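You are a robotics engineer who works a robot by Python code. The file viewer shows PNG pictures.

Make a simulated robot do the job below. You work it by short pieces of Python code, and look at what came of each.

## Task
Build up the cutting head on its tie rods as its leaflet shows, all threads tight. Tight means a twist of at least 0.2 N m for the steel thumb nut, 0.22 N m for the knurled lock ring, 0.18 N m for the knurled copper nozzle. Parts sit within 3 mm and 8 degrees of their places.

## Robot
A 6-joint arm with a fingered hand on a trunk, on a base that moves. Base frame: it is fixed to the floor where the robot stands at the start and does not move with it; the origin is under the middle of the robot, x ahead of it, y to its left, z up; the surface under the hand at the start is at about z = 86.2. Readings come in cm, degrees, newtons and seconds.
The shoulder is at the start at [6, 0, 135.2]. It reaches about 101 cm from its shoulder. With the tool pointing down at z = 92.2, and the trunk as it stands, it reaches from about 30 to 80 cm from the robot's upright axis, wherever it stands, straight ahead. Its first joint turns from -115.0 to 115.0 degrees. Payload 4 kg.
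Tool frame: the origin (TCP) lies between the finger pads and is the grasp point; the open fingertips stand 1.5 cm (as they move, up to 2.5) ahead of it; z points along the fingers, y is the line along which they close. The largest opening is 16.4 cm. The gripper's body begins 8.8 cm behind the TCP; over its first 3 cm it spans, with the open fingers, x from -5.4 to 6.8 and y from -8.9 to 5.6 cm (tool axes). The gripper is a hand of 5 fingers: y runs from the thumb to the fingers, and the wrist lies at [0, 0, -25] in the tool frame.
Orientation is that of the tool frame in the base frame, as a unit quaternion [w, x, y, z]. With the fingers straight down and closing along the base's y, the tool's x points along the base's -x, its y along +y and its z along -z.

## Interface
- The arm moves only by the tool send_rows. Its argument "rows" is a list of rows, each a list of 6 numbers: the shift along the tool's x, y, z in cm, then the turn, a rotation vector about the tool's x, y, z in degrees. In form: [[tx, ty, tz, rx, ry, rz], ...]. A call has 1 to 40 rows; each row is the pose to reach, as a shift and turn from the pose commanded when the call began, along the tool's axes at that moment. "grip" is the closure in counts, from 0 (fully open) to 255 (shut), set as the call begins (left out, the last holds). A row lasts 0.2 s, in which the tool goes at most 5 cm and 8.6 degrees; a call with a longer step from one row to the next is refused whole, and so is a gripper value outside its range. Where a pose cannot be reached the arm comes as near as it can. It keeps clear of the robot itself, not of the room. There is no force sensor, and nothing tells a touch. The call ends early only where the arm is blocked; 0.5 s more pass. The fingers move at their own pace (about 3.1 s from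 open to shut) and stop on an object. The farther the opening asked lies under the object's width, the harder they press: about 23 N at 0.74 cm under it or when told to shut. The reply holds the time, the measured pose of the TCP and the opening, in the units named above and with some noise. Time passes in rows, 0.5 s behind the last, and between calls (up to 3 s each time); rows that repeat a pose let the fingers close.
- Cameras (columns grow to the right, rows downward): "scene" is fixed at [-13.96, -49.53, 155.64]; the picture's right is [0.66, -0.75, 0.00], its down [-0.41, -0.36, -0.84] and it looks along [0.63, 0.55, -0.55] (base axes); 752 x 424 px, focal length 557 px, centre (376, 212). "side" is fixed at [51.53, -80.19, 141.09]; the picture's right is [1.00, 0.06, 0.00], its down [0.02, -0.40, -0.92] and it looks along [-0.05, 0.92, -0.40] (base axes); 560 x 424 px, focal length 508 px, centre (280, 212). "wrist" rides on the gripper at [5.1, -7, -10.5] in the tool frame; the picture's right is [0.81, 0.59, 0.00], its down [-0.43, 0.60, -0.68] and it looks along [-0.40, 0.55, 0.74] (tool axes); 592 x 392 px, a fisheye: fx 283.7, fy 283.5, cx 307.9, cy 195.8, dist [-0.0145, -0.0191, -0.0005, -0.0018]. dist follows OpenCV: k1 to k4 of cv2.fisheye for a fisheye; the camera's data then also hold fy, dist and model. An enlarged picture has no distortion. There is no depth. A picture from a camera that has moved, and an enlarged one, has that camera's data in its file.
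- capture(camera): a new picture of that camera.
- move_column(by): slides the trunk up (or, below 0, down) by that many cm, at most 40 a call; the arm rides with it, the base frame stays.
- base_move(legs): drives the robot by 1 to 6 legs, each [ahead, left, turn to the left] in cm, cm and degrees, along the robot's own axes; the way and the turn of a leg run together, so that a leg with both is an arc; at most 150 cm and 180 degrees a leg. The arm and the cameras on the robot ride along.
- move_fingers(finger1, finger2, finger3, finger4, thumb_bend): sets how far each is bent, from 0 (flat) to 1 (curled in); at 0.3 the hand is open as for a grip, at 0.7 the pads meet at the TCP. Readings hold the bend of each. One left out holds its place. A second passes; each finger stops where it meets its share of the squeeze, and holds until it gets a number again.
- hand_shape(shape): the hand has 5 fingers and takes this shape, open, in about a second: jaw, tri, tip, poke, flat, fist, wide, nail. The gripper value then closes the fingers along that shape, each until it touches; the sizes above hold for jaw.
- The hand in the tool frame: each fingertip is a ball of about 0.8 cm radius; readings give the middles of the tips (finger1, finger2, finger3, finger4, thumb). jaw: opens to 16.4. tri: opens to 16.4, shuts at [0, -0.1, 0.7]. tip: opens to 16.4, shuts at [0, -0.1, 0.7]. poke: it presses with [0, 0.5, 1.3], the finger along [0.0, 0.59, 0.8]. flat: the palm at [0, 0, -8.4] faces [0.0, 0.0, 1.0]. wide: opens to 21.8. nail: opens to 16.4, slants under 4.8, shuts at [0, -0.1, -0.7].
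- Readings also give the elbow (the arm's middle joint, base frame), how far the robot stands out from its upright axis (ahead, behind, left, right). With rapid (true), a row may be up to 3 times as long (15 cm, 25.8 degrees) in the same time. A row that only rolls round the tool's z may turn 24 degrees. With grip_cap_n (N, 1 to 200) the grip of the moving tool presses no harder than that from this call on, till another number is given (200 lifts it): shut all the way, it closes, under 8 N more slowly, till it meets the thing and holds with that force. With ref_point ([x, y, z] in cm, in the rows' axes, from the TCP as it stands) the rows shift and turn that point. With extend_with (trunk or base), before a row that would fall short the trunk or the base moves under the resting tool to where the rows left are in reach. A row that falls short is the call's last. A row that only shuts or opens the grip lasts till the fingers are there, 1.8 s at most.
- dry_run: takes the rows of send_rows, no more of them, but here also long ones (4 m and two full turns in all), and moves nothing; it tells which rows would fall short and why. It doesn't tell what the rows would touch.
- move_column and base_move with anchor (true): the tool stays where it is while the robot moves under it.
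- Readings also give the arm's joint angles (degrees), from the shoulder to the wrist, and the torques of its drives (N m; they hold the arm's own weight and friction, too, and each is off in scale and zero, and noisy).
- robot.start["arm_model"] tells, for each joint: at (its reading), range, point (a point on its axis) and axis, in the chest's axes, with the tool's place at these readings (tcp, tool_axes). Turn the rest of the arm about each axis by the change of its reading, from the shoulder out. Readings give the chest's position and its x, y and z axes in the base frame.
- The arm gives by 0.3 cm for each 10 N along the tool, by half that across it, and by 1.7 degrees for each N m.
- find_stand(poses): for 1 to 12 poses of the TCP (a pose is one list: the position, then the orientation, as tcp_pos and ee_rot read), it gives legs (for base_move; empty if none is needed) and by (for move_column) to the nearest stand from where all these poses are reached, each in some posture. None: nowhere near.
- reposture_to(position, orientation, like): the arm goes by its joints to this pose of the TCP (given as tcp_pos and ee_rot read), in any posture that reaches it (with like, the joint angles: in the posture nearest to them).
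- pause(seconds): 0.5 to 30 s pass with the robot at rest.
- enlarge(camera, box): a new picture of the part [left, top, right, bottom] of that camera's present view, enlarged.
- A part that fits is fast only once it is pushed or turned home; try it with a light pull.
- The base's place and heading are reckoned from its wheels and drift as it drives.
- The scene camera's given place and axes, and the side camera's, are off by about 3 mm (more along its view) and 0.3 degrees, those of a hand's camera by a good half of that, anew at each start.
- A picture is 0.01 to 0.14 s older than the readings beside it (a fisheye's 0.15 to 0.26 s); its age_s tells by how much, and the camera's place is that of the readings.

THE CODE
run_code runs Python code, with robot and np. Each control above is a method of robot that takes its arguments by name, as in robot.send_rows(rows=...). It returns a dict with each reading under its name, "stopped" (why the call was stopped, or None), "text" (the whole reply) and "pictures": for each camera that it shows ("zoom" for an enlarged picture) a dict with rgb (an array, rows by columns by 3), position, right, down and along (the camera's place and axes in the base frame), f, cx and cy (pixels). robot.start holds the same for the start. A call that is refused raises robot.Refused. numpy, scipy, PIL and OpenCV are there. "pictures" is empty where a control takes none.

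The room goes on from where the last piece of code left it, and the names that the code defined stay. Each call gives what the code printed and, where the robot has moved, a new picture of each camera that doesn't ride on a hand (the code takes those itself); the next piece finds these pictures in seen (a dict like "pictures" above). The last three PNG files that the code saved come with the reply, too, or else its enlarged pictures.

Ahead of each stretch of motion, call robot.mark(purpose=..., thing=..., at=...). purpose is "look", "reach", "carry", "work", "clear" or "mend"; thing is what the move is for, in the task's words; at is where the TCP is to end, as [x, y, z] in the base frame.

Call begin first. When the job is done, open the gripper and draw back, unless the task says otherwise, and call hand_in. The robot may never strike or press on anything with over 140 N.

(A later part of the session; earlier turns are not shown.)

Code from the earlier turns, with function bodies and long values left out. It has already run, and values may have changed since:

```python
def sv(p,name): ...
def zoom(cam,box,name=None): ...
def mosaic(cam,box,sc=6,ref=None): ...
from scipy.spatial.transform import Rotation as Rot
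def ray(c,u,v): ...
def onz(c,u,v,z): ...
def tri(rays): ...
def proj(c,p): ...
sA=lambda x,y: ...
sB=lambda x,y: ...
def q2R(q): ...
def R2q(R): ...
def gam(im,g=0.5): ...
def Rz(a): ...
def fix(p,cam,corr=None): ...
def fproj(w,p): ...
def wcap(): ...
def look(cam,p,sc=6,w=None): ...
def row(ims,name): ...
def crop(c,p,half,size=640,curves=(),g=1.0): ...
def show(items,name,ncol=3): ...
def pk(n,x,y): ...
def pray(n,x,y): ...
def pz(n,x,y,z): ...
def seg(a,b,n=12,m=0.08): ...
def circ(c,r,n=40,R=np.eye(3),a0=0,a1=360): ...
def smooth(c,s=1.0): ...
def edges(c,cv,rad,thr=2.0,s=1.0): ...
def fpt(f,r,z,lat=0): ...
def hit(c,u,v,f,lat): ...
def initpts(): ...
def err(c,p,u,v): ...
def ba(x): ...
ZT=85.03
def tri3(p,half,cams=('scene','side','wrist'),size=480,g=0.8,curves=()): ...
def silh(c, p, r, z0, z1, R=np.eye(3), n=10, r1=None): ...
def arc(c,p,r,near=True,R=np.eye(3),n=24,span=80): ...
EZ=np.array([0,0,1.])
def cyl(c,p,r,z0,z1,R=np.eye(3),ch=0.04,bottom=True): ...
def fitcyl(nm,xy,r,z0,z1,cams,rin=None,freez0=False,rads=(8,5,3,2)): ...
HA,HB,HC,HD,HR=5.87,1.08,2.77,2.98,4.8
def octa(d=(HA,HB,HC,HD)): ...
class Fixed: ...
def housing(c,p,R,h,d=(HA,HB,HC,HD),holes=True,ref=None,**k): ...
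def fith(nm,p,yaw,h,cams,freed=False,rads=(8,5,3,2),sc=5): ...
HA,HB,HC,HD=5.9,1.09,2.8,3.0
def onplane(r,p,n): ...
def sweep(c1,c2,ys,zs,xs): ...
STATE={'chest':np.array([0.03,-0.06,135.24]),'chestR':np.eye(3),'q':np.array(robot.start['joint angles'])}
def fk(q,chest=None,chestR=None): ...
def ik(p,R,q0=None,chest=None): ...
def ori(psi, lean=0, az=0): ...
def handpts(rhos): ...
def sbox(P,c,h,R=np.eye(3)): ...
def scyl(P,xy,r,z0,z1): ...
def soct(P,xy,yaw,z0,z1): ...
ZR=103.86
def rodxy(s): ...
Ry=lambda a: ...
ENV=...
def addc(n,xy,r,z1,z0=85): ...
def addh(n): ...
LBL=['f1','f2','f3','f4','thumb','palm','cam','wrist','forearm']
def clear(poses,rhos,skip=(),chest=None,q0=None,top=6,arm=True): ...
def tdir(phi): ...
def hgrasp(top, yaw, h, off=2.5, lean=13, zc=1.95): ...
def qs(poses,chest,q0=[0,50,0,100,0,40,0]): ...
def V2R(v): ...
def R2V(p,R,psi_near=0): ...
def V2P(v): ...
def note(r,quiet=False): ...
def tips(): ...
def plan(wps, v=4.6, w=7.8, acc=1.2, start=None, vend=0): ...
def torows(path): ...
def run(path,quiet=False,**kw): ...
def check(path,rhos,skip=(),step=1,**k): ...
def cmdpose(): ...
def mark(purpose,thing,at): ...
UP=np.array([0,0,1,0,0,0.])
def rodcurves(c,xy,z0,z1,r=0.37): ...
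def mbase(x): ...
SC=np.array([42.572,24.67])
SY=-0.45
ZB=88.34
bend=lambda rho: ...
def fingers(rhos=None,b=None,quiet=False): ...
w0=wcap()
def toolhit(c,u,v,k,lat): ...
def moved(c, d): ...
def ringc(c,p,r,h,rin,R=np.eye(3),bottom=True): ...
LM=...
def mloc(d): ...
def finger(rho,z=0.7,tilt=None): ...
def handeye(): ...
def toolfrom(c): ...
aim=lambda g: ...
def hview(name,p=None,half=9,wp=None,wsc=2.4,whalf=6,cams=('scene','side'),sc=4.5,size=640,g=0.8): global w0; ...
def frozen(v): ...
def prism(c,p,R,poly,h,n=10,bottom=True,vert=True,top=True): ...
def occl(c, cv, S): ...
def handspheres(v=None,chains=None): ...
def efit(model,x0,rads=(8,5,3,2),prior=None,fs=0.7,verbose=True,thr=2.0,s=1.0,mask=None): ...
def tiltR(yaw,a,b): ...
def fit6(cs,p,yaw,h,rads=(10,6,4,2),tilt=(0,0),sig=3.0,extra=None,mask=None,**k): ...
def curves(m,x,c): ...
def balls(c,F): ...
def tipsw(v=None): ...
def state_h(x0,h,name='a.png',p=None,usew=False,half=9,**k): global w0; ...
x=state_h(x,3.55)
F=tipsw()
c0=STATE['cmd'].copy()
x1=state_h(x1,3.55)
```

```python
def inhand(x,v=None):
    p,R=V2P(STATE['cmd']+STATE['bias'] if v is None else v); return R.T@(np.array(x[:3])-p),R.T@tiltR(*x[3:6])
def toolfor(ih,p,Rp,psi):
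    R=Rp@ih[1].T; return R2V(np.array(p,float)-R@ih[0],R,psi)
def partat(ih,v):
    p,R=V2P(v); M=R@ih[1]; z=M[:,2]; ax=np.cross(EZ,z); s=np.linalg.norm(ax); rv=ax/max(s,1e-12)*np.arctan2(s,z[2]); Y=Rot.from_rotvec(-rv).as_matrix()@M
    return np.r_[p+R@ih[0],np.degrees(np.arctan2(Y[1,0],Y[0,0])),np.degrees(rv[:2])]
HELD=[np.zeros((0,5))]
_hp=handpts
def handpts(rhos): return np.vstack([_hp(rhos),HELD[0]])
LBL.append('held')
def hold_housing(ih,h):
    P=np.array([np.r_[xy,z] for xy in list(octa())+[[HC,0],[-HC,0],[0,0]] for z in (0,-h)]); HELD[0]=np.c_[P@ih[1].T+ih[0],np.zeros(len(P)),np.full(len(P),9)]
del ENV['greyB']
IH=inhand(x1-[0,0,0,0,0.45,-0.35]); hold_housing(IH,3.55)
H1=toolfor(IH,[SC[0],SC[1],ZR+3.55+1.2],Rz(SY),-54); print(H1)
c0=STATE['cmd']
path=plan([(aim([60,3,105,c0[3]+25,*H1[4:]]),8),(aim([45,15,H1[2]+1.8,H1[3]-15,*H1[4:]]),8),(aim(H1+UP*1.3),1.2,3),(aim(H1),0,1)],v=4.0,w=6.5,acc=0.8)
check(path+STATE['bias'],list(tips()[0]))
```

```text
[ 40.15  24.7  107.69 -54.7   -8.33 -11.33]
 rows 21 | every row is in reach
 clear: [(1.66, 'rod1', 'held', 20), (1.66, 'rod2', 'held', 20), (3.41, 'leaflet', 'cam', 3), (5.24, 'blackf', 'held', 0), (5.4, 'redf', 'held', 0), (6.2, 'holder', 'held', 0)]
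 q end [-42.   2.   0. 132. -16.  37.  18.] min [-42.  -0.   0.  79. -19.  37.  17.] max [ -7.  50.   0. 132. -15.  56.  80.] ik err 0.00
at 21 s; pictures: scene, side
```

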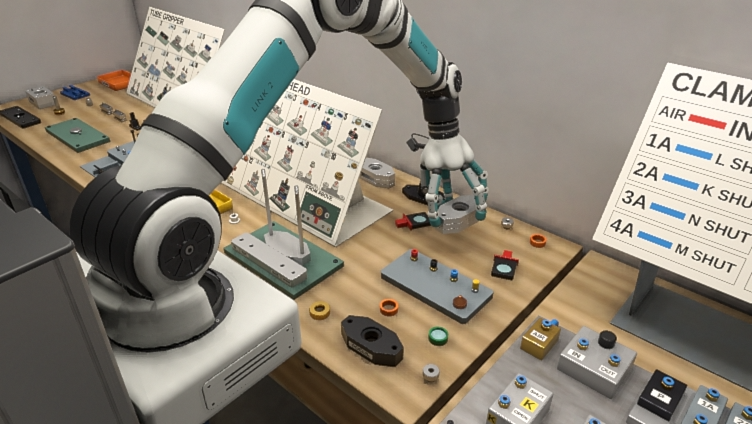

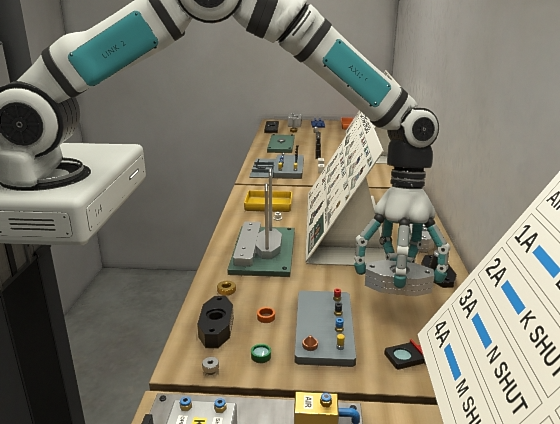

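```python
mark('carry','first grey housing',H1)
run(path); print(tips())
x2=state_h(partat(IH,H1),3.55)
```

```text
t 25.3 stopped None | meas [ 40.05  24.51 107.71 -54.68  -8.43 -11.21] off [-0.09  0.14  0.01  0.18 -0.26  0.21] | w 0.25 bend [0.68, 0.41, 0.38, 0.4, 0.67]
   q [-41.1, 2.4, 0.0, 131.5, -15.7, 36.7, 17.7] tq [0.0, -13.42, 0.59, -6.62, -0.19, -0.41, 0.0]
[[   1.42    6.68    7.37    6.96    1.34]
 [  -8.53   54.81  125.72 -160.45  -93.42]
 [   0.5     0.63    0.71    0.64    0.62]]
  fit: n 260 of 440 med 0.32 in1px 0.87
part [ 42.51  24.52 108.52  -1.84   0.19   2.46]
[[-3.16  1.09 -1.7 ]
 [-0.21  6.47 -0.95]
 [ 4.93  0.29  0.48]
 [-0.13 -6.53 -0.95]
 [-3.13 -0.77 -1.82]]
at 25 s; pictures: scene, side, a.png
```

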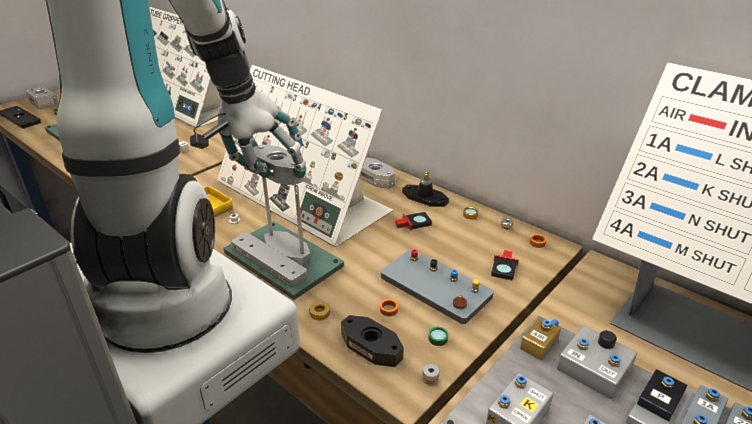

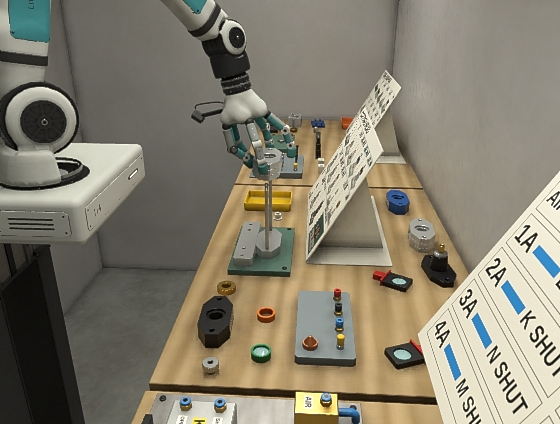

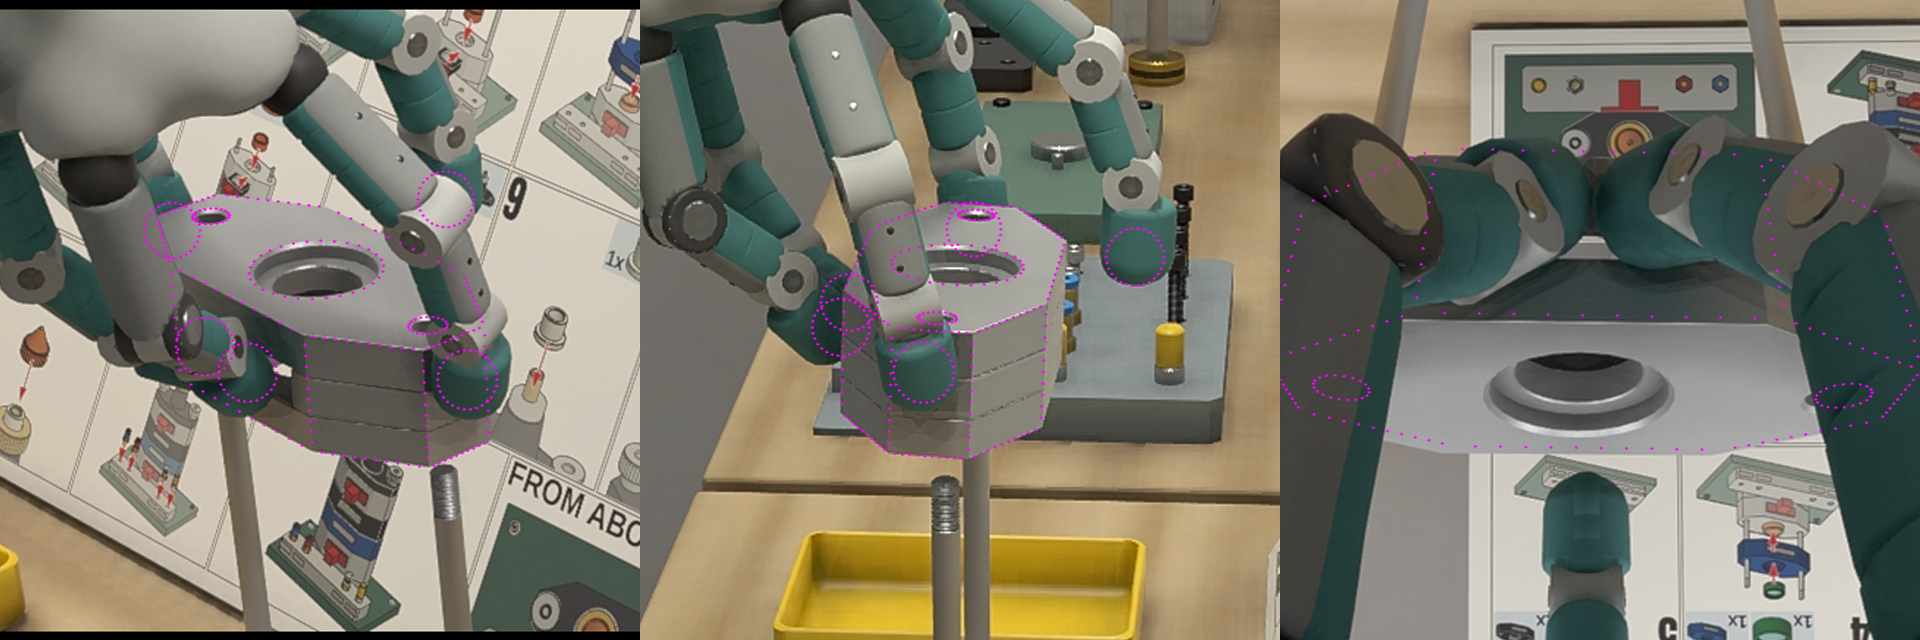

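```python
def correct(x,goal,yaw=None):
    # command that takes the held part from its measured pose x to the upright goal (centre of its top)
    ih=inhand(x); return aim(toolfor(ih,goal,Rz(SY if yaw is None else yaw),STATE['cmd'][3]))
T=correct(x2,[SC[0],SC[1],ZR+3.55+0.35]); print(T-STATE['cmd'])
run(plan([(T,0,0.8)],acc=0.5)); print(tips())
x3=state_h([SC[0],SC[1],ZR+3.9,SY],3.55,rads=(6,4,2))
def holes(x,h):
    R=tiltR(*x[3:6]); return [x[:3]+R@[0,s*HR,-h]-np.r_[rodxy(s),ZR] for s in (-1,1)]
print(holes(x3,3.55))
```

```text
[ 0.09  0.09 -0.86  1.41 -1.58 -1.9 ]
t 26.2 stopped None | meas [ 40.36  24.53 106.85 -53.7   -9.76 -13.06] off [ 0.13  0.06  0.01 -0.25 -0.02  0.25] | w 0.25 bend [0.68, 0.41, 0.38, 0.4, 0.67]
   q [-41.8, 2.6, 0.0, 133.2, -19.8, 33.4, 21.0] tq [-0.28, -13.85, 0.41, -5.91, -0.3, -0.41, 0.02]
[[   1.42    6.68    7.37    6.96    1.34]
 [  -8.53   54.81  125.72 -160.45  -93.42]
 [   0.5     0.63    0.71    0.64    0.62]]
  fit: n 266 of 440 med 0.29 in1px 0.91
part [ 42.67  24.56 107.79  -0.79   0.21   0.08]
[[-3.26  1.18 -1.74]
 [-0.34  6.57 -1.  ]
 [ 4.83  0.43  0.46]
 [-0.19 -6.43 -0.96]
 [-3.22 -0.68 -1.85]]
[array([ 0.06, -0.1 ,  0.36]), array([ 0.12, -0.1 ,  0.4 ])]
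at 26 s; pictures: scene, side, a.png
```

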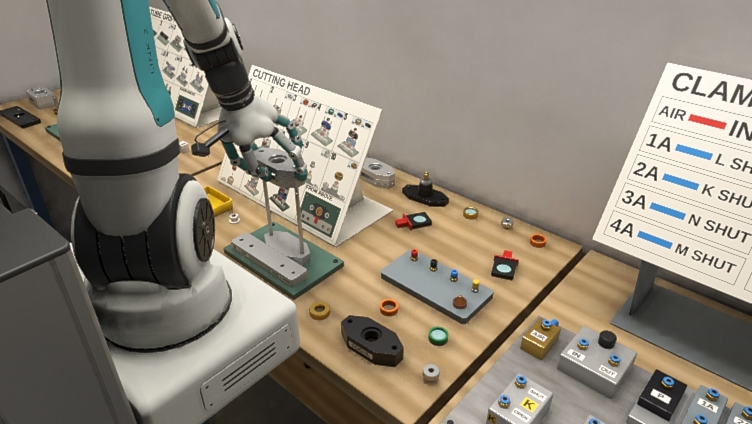

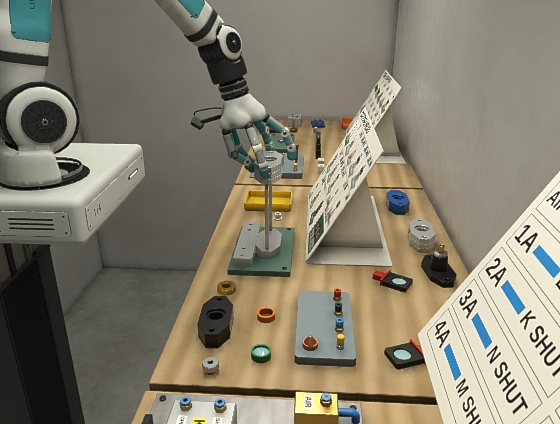

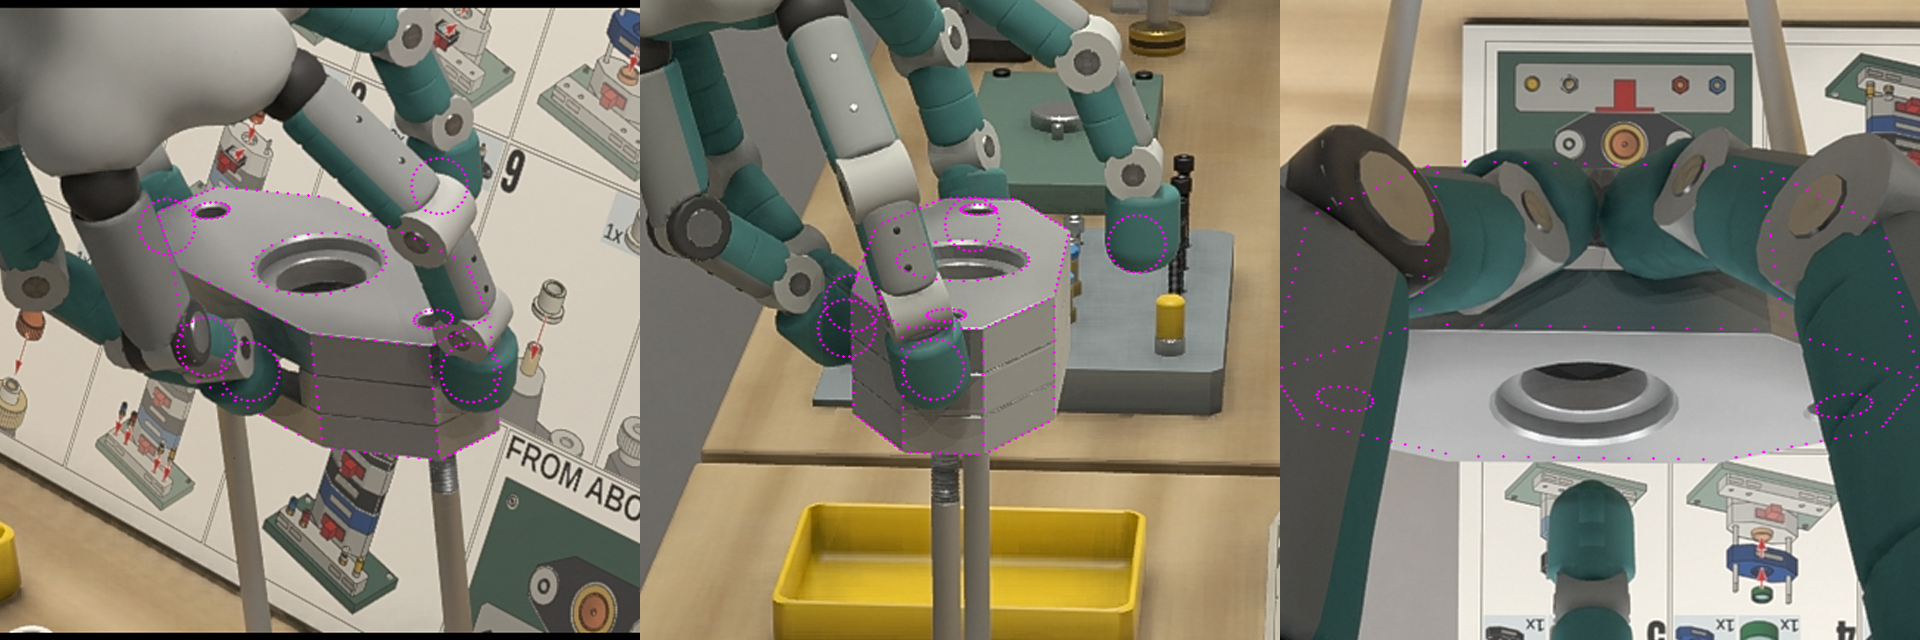

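```python
T=correct(x3,[SC[0],SC[1],ZR+3.55+0.2]); print(T-STATE['cmd'])
run(plan([(T,0.1,0.3),(T-UP*1.0,0,0.3)],acc=0.3)); print(tips())
x4=state_h([SC[0],SC[1],ZR+3.55-0.8,SY],3.55,rads=(10,6,4,2)); print(holes(x4,3.55))
```

```text
[-0.09  0.09 -0.19  0.37 -0.22  0.06]
t 27.7 stopped None | meas [ 40.13  24.57 105.76 -53.08  -9.83 -13.27] off [-0.    0.01  0.1   0.01  0.12 -0.02] | w 0.25 bend [0.68, 0.41, 0.38, 0.4, 0.67]
   q [-42.1, 4.0, 0.0, 133.8, -21.4, 31.5, 22.5] tq [-0.18, -13.58, 0.18, -6.36, -0.15, -0.35, -0.08]
[[   1.27    6.68    7.37    6.96    1.34]
 [ -10.87   54.81  125.72 -160.45  -93.42]
 [   0.55    0.63    0.71    0.64    0.62]]
  fit: n 258 of 440 med 0.32 in1px 0.86
part [ 42.57  24.68 106.67  -0.3    0.08   0.1 ]
[[-3.18  1.04 -1.83]
 [-0.33  6.56 -1.07]
 [ 4.83  0.41  0.41]
 [-0.2  -6.44 -1.01]
 [-3.22 -0.69 -1.91]]
[array([ 0.01,  0.02, -0.75]), array([-0.02,  0.02, -0.74])]
at 28 s; pictures: scene, side, a.png
```

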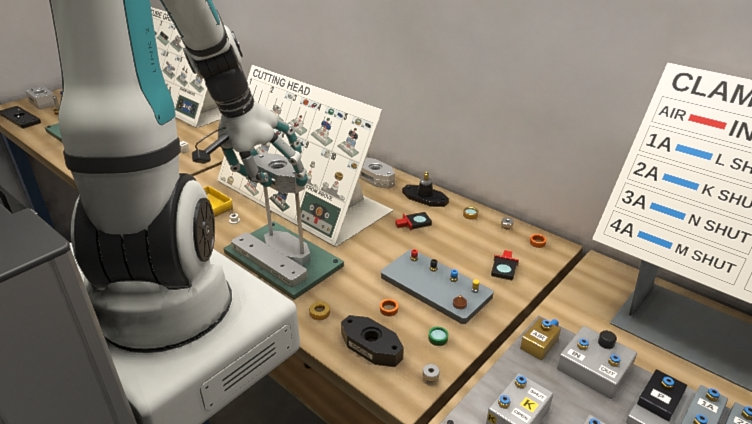

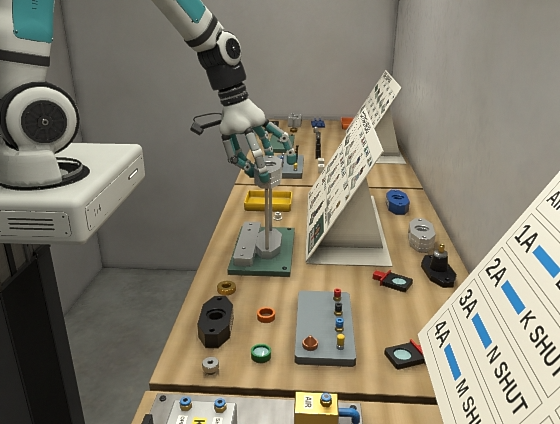

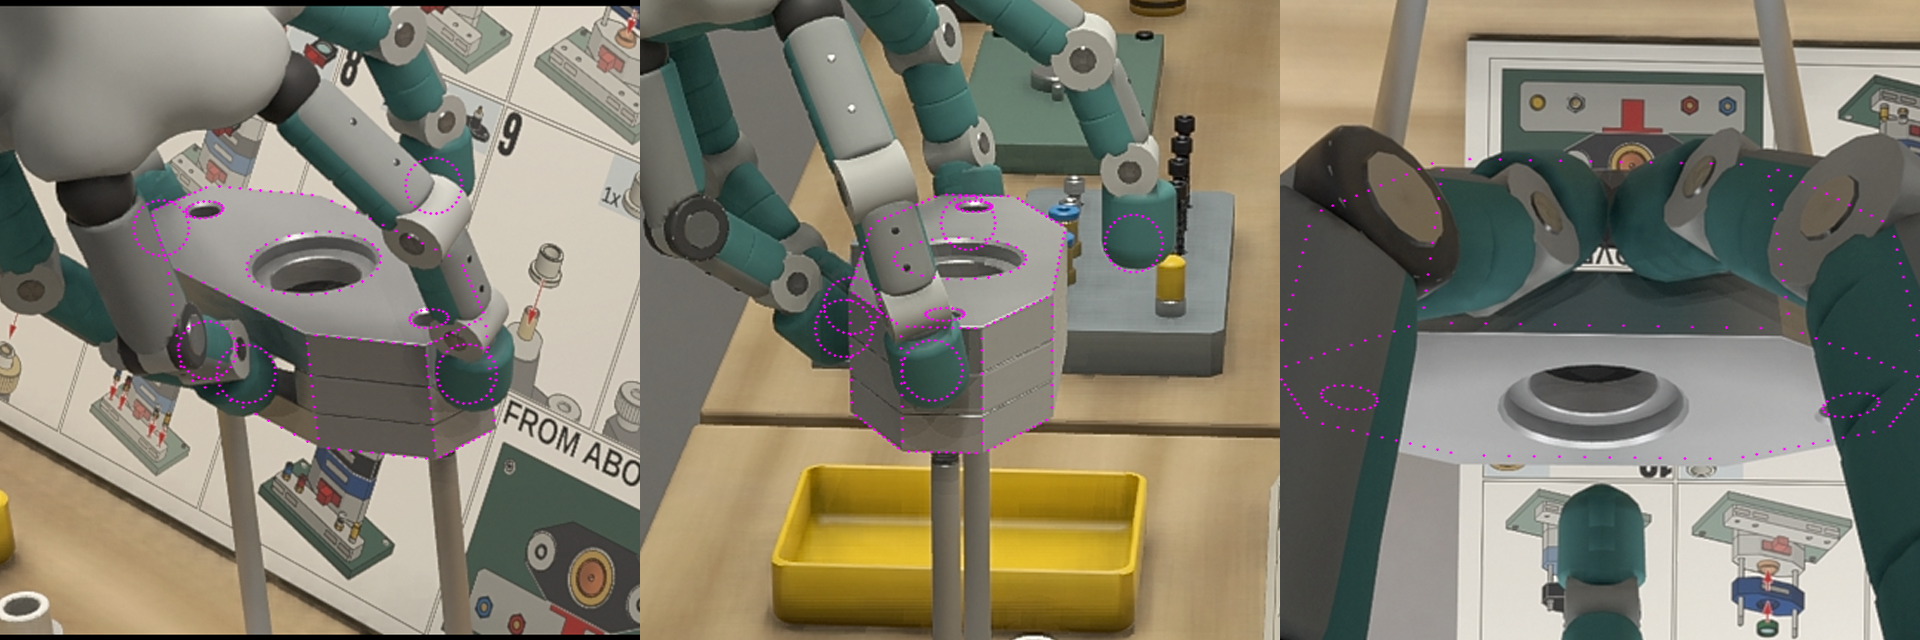

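```python
HELD[0]=np.zeros((0,5))
c0=STATE['cmd'].copy(); Tend=c0-UP*(x4[2]-(ZB+3.55))
check(plan([(Tend,0,1.0)])+STATE['bias'],list(tips()[0]))
mark('carry','first grey housing',Tend)
run(plan([(c0-UP*10.5,0,1.0)],acc=0.4)); print(tips())
x5=state_h([SC[0],SC[1],x4[2]-10.5,SY],3.55,rads=(10,6,4,2),half=10); print(holes(x5,3.55))
show([crop(look(k,[41,24.7,102]),[41,24.7,102],7,800) for k in ('scene','side')],'b.png')
```

```text
rows 16 | every row is in reach
 clear: [(0.39, 'rod1', 'f4', 16), (0.68, 'rod2', 'f2', 16), (0.74, 'manifold', 'thumb', 15), (0.81, 'stack', 'f1', 15), (2.74, 'plate', 'thumb', 15), (4.05, 'table', 'thumb', 15)]
 q end [-42.  27.   0. 133. -59.  13.  63.] min [-42.   5.   0. 133. -59.  13.  24.] max [-42.  27.   0. 135. -22.  31.  63.] ik err 0.00
t 30.5 stopped None | meas [ 40.18  24.61  95.19 -53.18  -9.87 -13.17] off [ 0.05  0.05  0.03 -0.1   0.09  0.08] | w 0.25 bend [0.68, 0.41, 0.38, 0.4, 0.67]
   q [-42.1, 19.6, 0.0, 135.0, -41.1, 16.8, 44.0] tq [-0.42, -16.63, 0.29, -3.89, -0.14, -0.14, 0.02]
[[   1.27    6.68    7.37    6.96    1.34]
 [ -10.87   54.81  125.72 -160.45  -93.42]
 [   0.55    0.63    0.71    0.64    0.62]]
  fit: n 223 of 440 med 0.27 in1px 0.88
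part [42.62 24.69 96.02 -0.49  0.14  0.47]
[[-3.21  1.01 -1.7 ]
 [-0.38  6.55 -0.93]
 [ 4.78  0.41  0.59]
 [-0.22 -6.45 -0.86]
 [-3.25 -0.71 -1.78]]
[array([  0.01,   0.03, -11.4 ]), array([  0.02,   0.03, -11.38])]
at 31 s; pictures: scene, side, a.png, b.png
```

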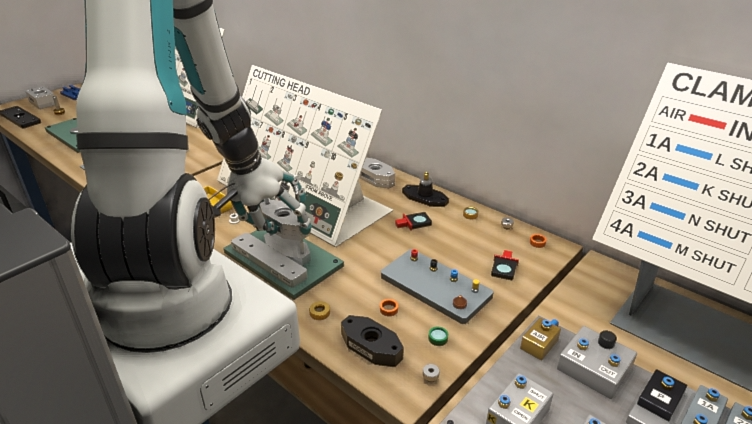

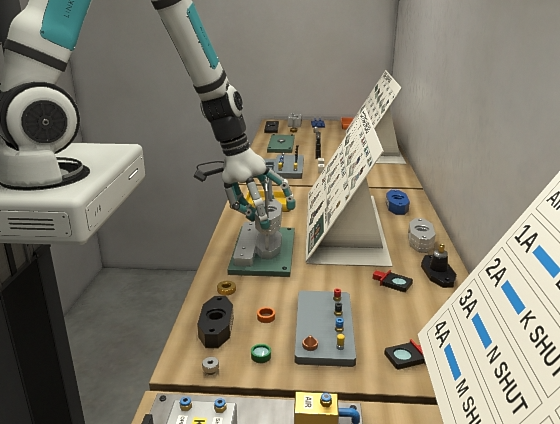

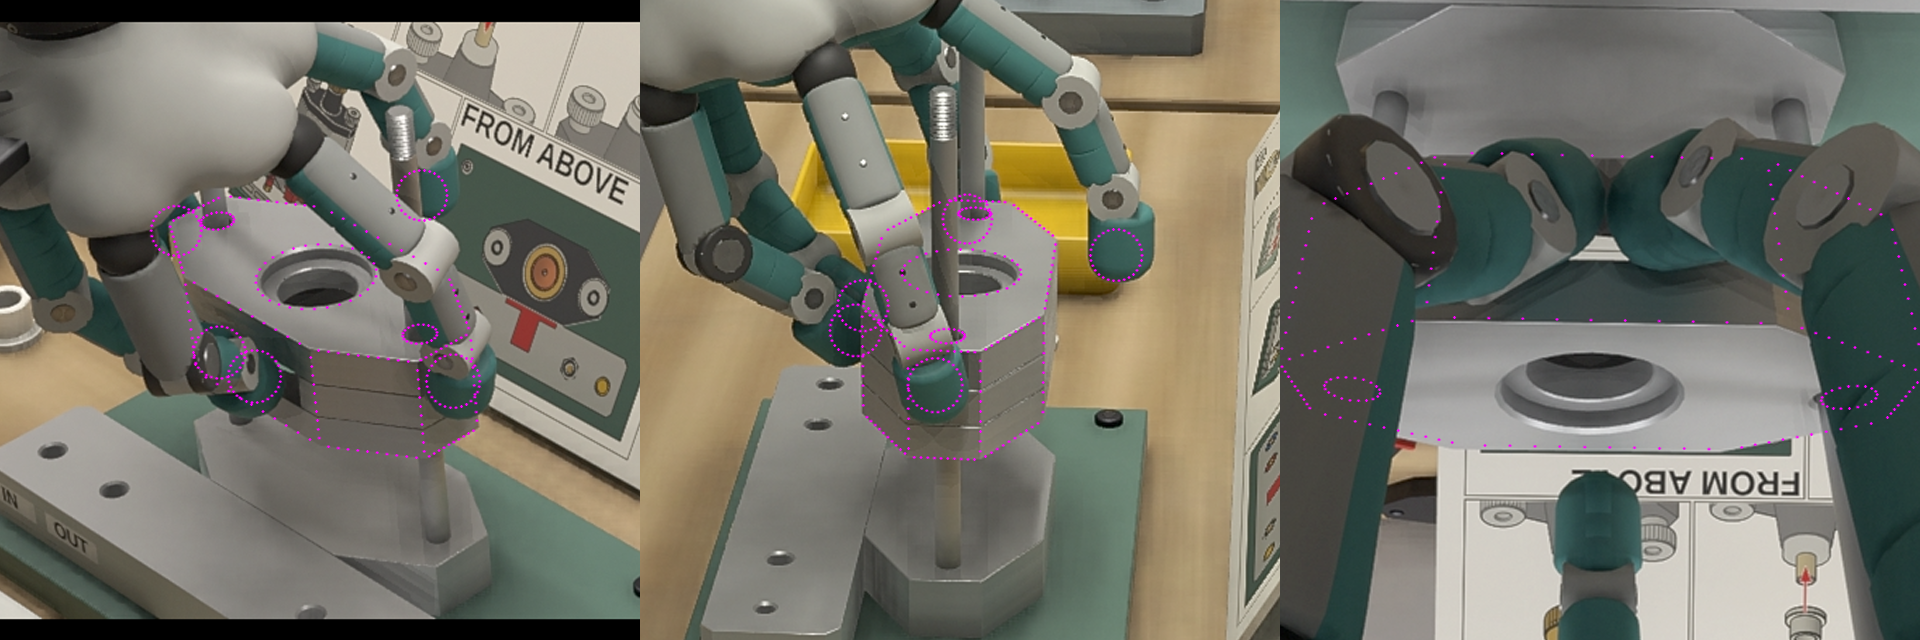

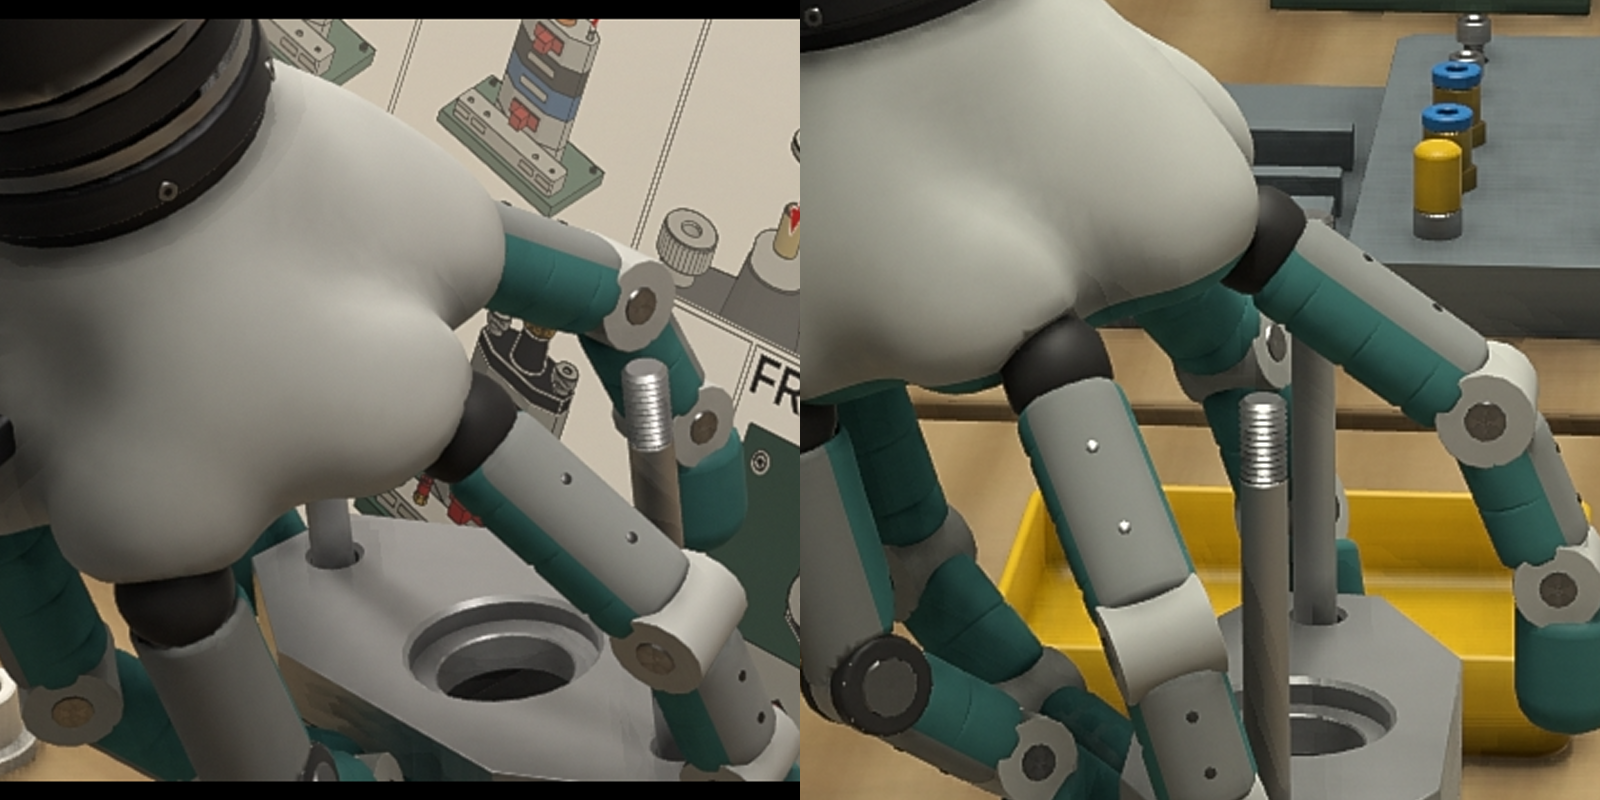

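```python
c0=STATE['cmd'].copy(); T=c0-UP*(x5[2]-(ZB+3.55)+0.08)
run(plan([(T+UP*0.6,0.3,1.0),(T,0,0.35)],acc=0.4)); print(tips())
x6=state_h([SC[0],SC[1],ZB+3.55,SY],3.55,rads=(10,6,4,2),half=10); print(holes(x6,3.55))
if abs(x6[2]-ZB-3.55)<0.2:
    mark('clear','first grey housing',T+UP*16)
    fingers([2.5,8.0,None,8.0,2.5])
```

```text
t 32.3 stopped None | meas [ 40.22  24.48  91.03 -53.34  -9.9  -13.34] off [ 0.09 -0.08  0.08 -0.25  0.05 -0.09] | w 0.26 bend [0.68, 0.41, 0.38, 0.4, 0.67]
   q [-42.1, 26.6, 0.0, 134.3, -59.8, 12.7, 63.2] tq [-0.6, -16.49, 0.06, -2.16, 0.07, 0.23, 0.02]
[[   1.24    6.68    7.37    6.96    1.34]
 [  -2.31   54.81  125.72 -160.45  -93.42]
 [   0.5     0.63    0.71    0.64    0.62]]
  fit: n 208 of 440 med 0.56 in1px 0.73
part [42.57 24.62 91.92 -0.4   0.32  0.21]
[[-3.04  1.19 -1.71]
 [-0.33  6.62 -1.06]
 [ 4.83  0.48  0.46]
 [-0.19 -6.38 -0.94]
 [-3.21 -0.64 -1.87]]
[array([ -0.01,  -0.03, -15.52]), array([ -0.02,  -0.03, -15.47])]
t 33.4 stopped None | meas [ 40.17  24.49  91.07 -53.34  -9.9  -13.34] off [ 0.04 -0.07  0.12 -0.25  0.05 -0.09] | w 1.63 bend [0.61, 0.34, 0.38, 0.34, 0.62]
   q [-42.1, 26.7, 0.0, 134.2, -60.3, 12.8, 63.7] tq [-0.42, -15.62, 0.44, -3.14, 0.16, 0.01, 0.01]
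[[   2.58    8.19    7.37    8.19    2.61]
 [ -18.29   53.79  125.72 -161.57  -88.9 ]
 [   0.52    0.66    0.71    0.68    0.77]]
at 33 s; pictures: scene, side, a.png
```

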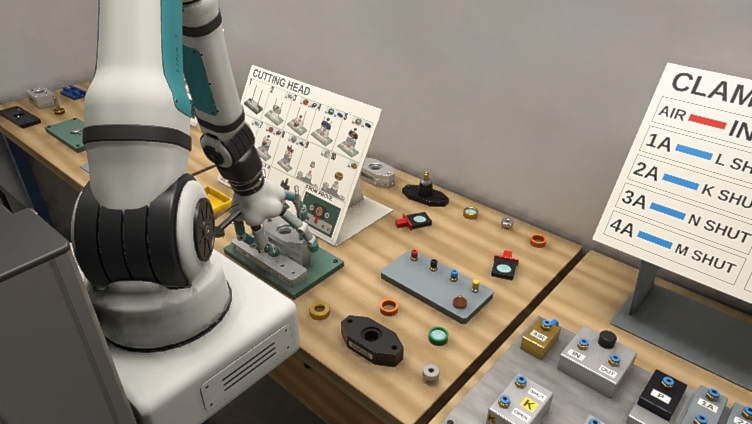

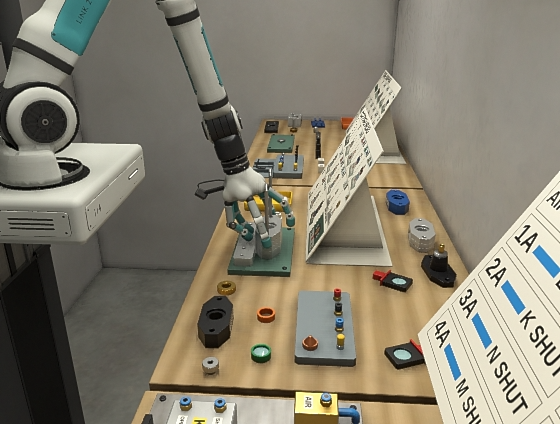

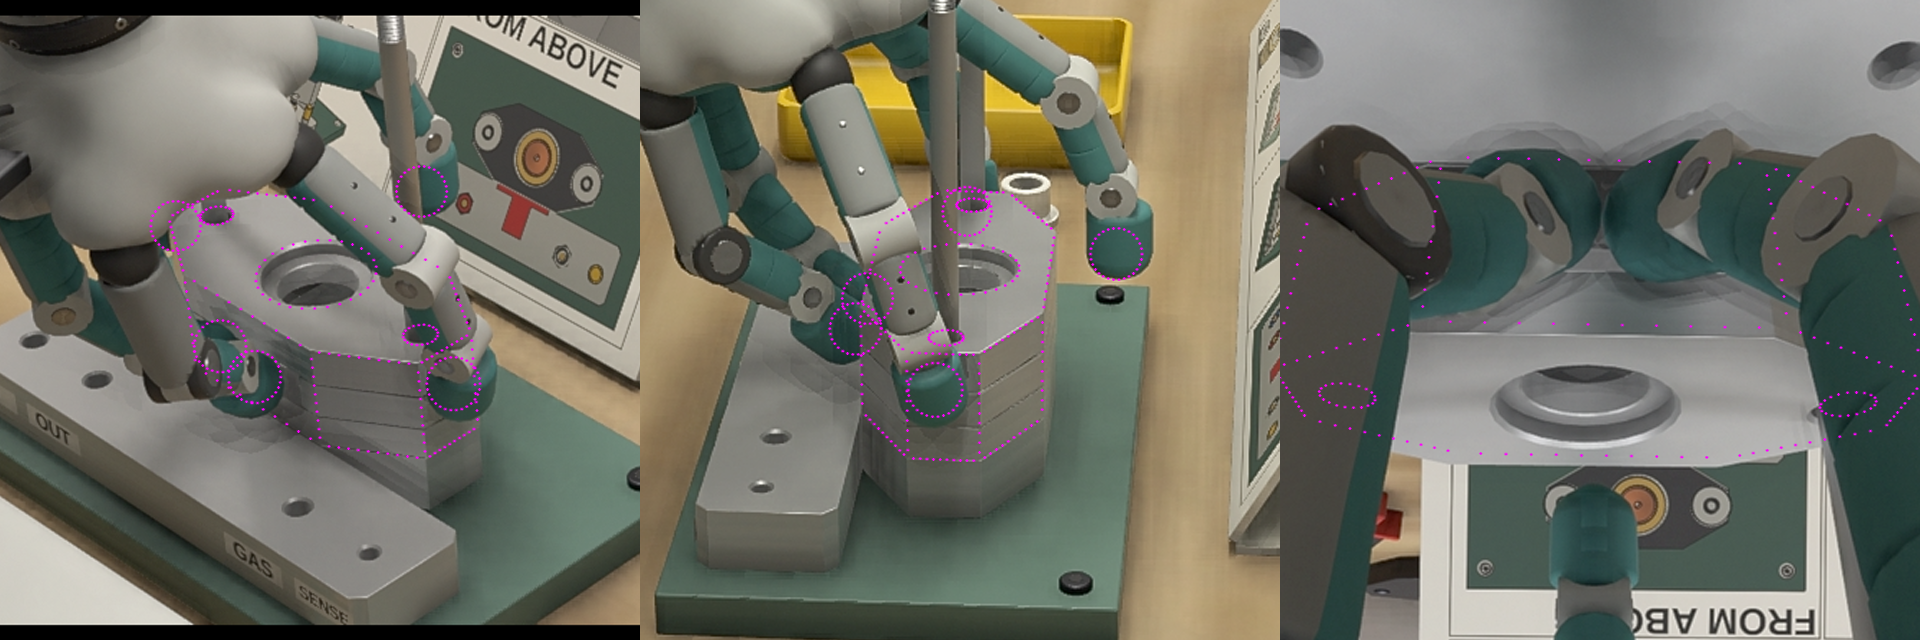

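```python
ZH1=ZB+3.55
ENV['stack']=lambda P:soct(P,SC,SY,86,ZH1)
ENV['chest']=lambda P:sbox(P,STATE['chest']+[1,0,-14.3],np.array([16.5,11.3,4.3]))
def lv(lean): return [lean*np.cos(np.radians(234)),lean*np.sin(np.radians(234))]
def pinchpose(c,az,lean,rho,zt=0.7):
    # the middle between the tips of fingers 2 and 4 at c; the wrist leans toward azimuth az
    v=np.r_[0,0,0,az-234,lv(lean)]; v[:3]=np.array(c,float)-V2R(v)@(tdir(126)*rho*np.cos(np.radians(72))+[0,0,zt]); return v
GO=pinchpose([44.08,-1.39,ZT+1.0],120,23,2.6); print(GO)
c0=STATE['cmd'].copy(); STATE['bias']=np.array([0,0.25,-0.03,0,0,0])
path=plan([(c0+UP*5,0,2.5),(c0+UP*16.5,3,4),(aim([43,10,107,-85,*lv(20)]),8),(aim(GO+UP*9),0,4)],acc=0.9)
check(path+STATE['bias'],list(tips()[0]))
```

```text
[  43.57   -0.51   86.36 -114.    -13.52  -18.61]
 rows 17 | every row is in reach
 clear: [(0.63, 'stack', 'thumb', 1), (0.89, 'rod2', 'palm', 1), (0.97, 'manifold', 'f1', 0), (1.05, 'rod1', 'f4', 0), (2.97, 'plate', 'f1', 0), (4.28, 'table', 'f1', 0)]
 q end [-13.  18.   0. 140. -57.  26.  90.] min [-42.  -2.   0. 134. -57.  13.  24.] max [-13.  26.   0. 141. -22.  34.  90.] ik err 0.00
at 33 s; pictures: scene, side
```

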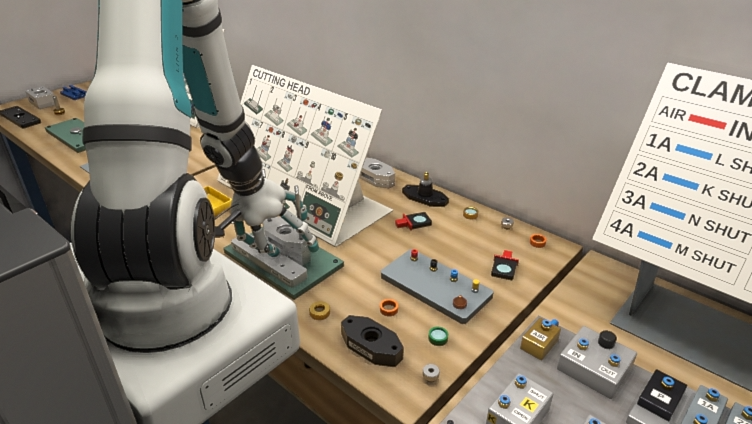

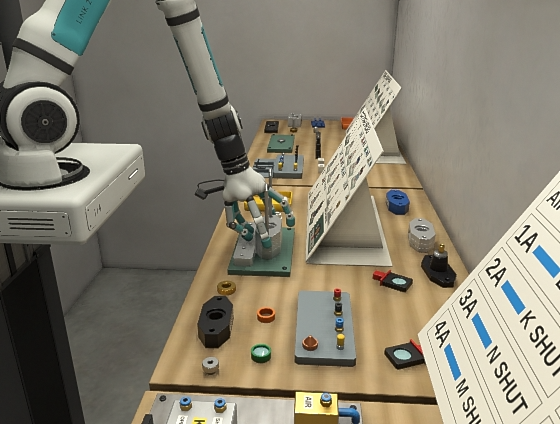

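```python
def check(path,rhos,skip=(),sub=3,bias=None,**k):
    b=STATE['bias'] if bias is None else bias
    print(' rows',len(path),'|',robot.dry_run(rows=torows(path[np.unique(np.linspace(0,len(path)-1,min(40,len(path))).astype(int))]))['text'].split('\nfingertips')[0])
    P=np.vstack([STATE['cmd'],path])+b; t=np.linspace(0,len(P)-1,(len(P)-1)*sub+1); D=np.stack([np.interp(t,np.arange(len(P)),P[:,j]) for j in range(6)],1)
    return clear([V2P(x) for x in D],rhos,skip,**k)
check(path,list(tips()[0]))
mark('reach','orange ring',GO)
run(path)
fingers(b=[1.0,bend(3.4),None,bend(3.4),1.0])
print(STATE['r']['fingertips'])
p=STATE['cmd'][:3]+[0,0,3]
cs=hview('a.png',p,half=9,wp=[44.08,-1.39,87],wsc=1.6,whalf=10)
```

```text
rows 17 | every row is in reach
 clear: [(0.5, 'manifold', 'f1', 0), (0.63, 'stack', 'thumb', 6), (0.89, 'rod2', 'palm', 8), (1.05, 'rod1', 'f4', 0), (2.5, 'plate', 'f1', 0), (3.81, 'table', 'f1', 0)]
 q end [-13.  18.   0. 140. -57.  26.  90.] min [-42.  -2.   0. 134. -59.  13.  24.] max [-13.  27.   0. 141. -22.  34.  90.] ik err 0.00
t 37.2 stopped None | meas [  43.46   -0.6    95.26 -114.14  -13.67  -18.35] off [-0.11  0.16 -0.13 -0.14 -0.15  0.26] | w 1.63 bend [0.61, 0.34, 0.38, 0.34, 0.62]
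   q [-13.1, 18.4, 0.0, 139.7, -56.9, 26.3, 89.9] tq [-0.12, -13.9, -0.14, -3.39, -0.01, 0.36, -0.06]
t 38.5 stopped None | meas [  43.46   -0.59   95.28 -113.98  -13.6   -18.4 ] off [-0.11  0.17 -0.11  0.02 -0.08  0.21] | w 1.67 bend [0.8, 0.55, 0.38, 0.55, 0.99]
   q [-13.2, 18.3, 0.0, 139.7, -56.9, 26.4, 89.9] tq [-0.41, -13.91, 0.3, -2.68, -0.08, 0.26, 0.0]
[[   0.5     3.83    7.37    3.74    2.43]
 [ 145.67   54.03  125.72 -161.13   90.  ]
 [  -1.11    0.93    0.71    0.88   -3.27]]
[[-0.41, 0.28, -1.11], [2.25, 3.1, 0.93], [-4.3, 5.98, 0.71], [-3.54, -1.21, 0.88], [0.0, 2.43, -3.27]]
at 38 s; pictures: scene, side, a.png
```

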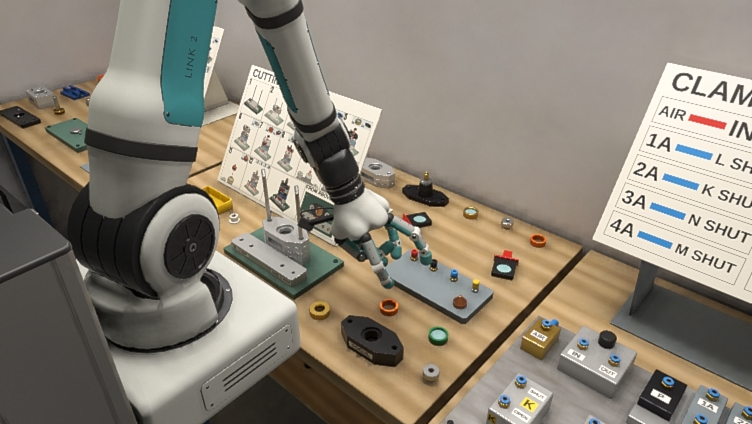

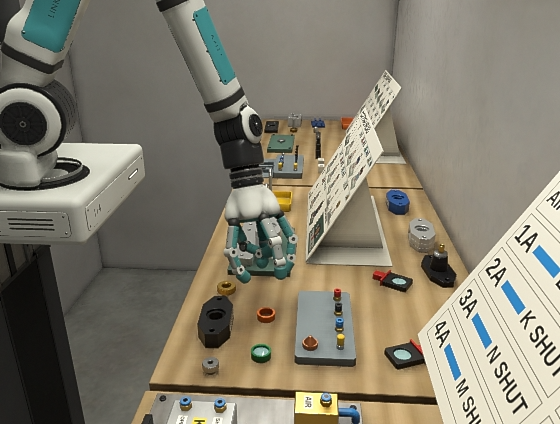

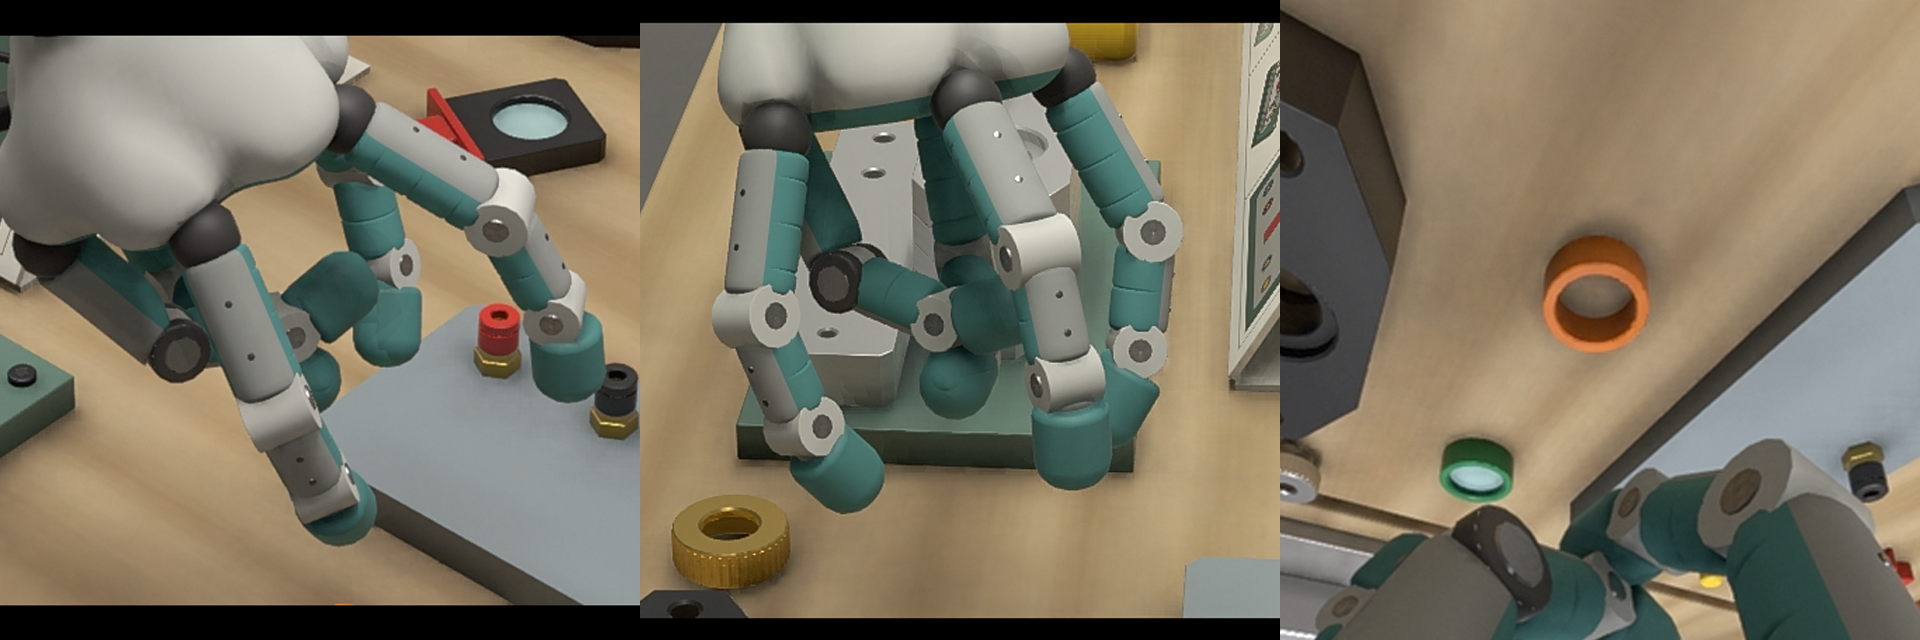

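```python
LMK={}
def lm_ring(n,p,r,h,rin,bottom=True): p=np.array(p,float); LMK[n]=(p-[0,0,h/2],r*1.6,lambda c:ringc(c,p,r,h,rin,bottom=bottom))
def lm_h(n,p,yaw,h,**k): p=np.array(p,float); LMK[n]=(p-[0,0,h/2],6.5,lambda c:housing(c,p,Rz(yaw),h,**k))
for n,v in LM.items():
    if n not in('gold',): lm_ring(n,v[:3],*v[3:])
lm_ring('blue f',(57.33,-6.42,88.69),0.67,1.2,0.29); lm_ring('lock',(35.25,7.55,86.29),1.88,1.25,1.01); lm_ring('nut1',(36.48,-16.48,86.97),1.31,1.07,0.5)
lm_ring('nozzle',(52.28,-11.2,87.51),1.3,0.85,None); lm_ring('gold',(80.4,4.68,86.44),1.69,1.4,1.4); lm_ring('nut2',(81.5,-4.15,86.97),1.31,1.07,0.5)
lm_h('focus',(35.34,-4.89,88.03),2.14,3.0)
CURL={'th':[np.array([4.6,-9]),np.array([3.3,-4.15]),np.array([-0.1,-3.0]),np.array([-2.43,-3.27])],'f1':[np.array([4.6,-9]),np.array([4.6,-4.0]),np.array([1.75,-2.1]),np.array([-0.5,-1.11])]}
def chains():
    b=STATE['r']['bend']; T=tips(); out=[]
    for k in range(5):
        if b[k]>0.74 and STATE['r']['shape']=='fingers':
            t=np.clip((b[k]-0.8)/0.2,-0.5,1); out.append([a*(1-t)+c*t for a,c in zip(CURL['f1'],CURL['th'])])
        else: out.append(None)
    return out
def rhos():
    T=tips(); return [c if c is not None else ('w' if T[0,k]>10.5 else finger(T[0,k],T[2,k])) for k,c in enumerate(chains())]
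def hmask(v=None): return handspheres(v,chains())
def locate(names,name='b.png',rads=(16,10,6,4,2),setbias=True,d0=None):
    global w0
    w0=wcap(); v0=toolfrom(w0); cl={}
    for n in names:
        p,half,f=LMK[n]; dist=np.linalg.norm(p-w0['position']); cl[n]=look('wrist',p,sc=float(np.clip(0.75*dist/half,1.8,4.5)),w=w0)
    if d0 is None: d0=np.r_[STATE['bias'][:3]+STATE['cmd'][:3]-v0[:3],0,0,0]
    def m(d):
        out=[]
        for n in names:
            c=moved(cl[n],d); out+=[(c,cv) for cv in LMK[n][2](c)]
        return out
    d=efit(m,d0,rads=rads,prior=lambda d:np.r_[(d[:3]-d0[:3])/0.3,(d[3:]-d0[3:])/0.3],mask=hmask(v0+np.r_[d0[:3],0,0,0]))
    true=toolfrom(moved(w0,d)); print('  camera moved by',d,'\n  true',true,'true-cmd',true-STATE['cmd'])
    if setbias: STATE['bias']=true-STATE['cmd']
    STATE['d']=d
    if name: show([crop(moved(cl[n],d),LMK[n][0],LMK[n][1]*1.15,380,curves=curves(m,d,cl[n])) for n in names],name,ncol=5)
    return true
locate(['orange1','green','focus','black f','red f','lock'])
```

```text
fit: n 470 of 680 med 0.44 in1px 0.87
  camera moved by [ 0.09  0.13 -0.01  0.3   0.27  0.13] 
  true [  43.47   -0.56   95.37 -113.89  -13.62  -18.1 ] true-cmd [-0.11  0.2  -0.02  0.11 -0.1   0.5 ]
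at 38 s; pictures: b.png
```

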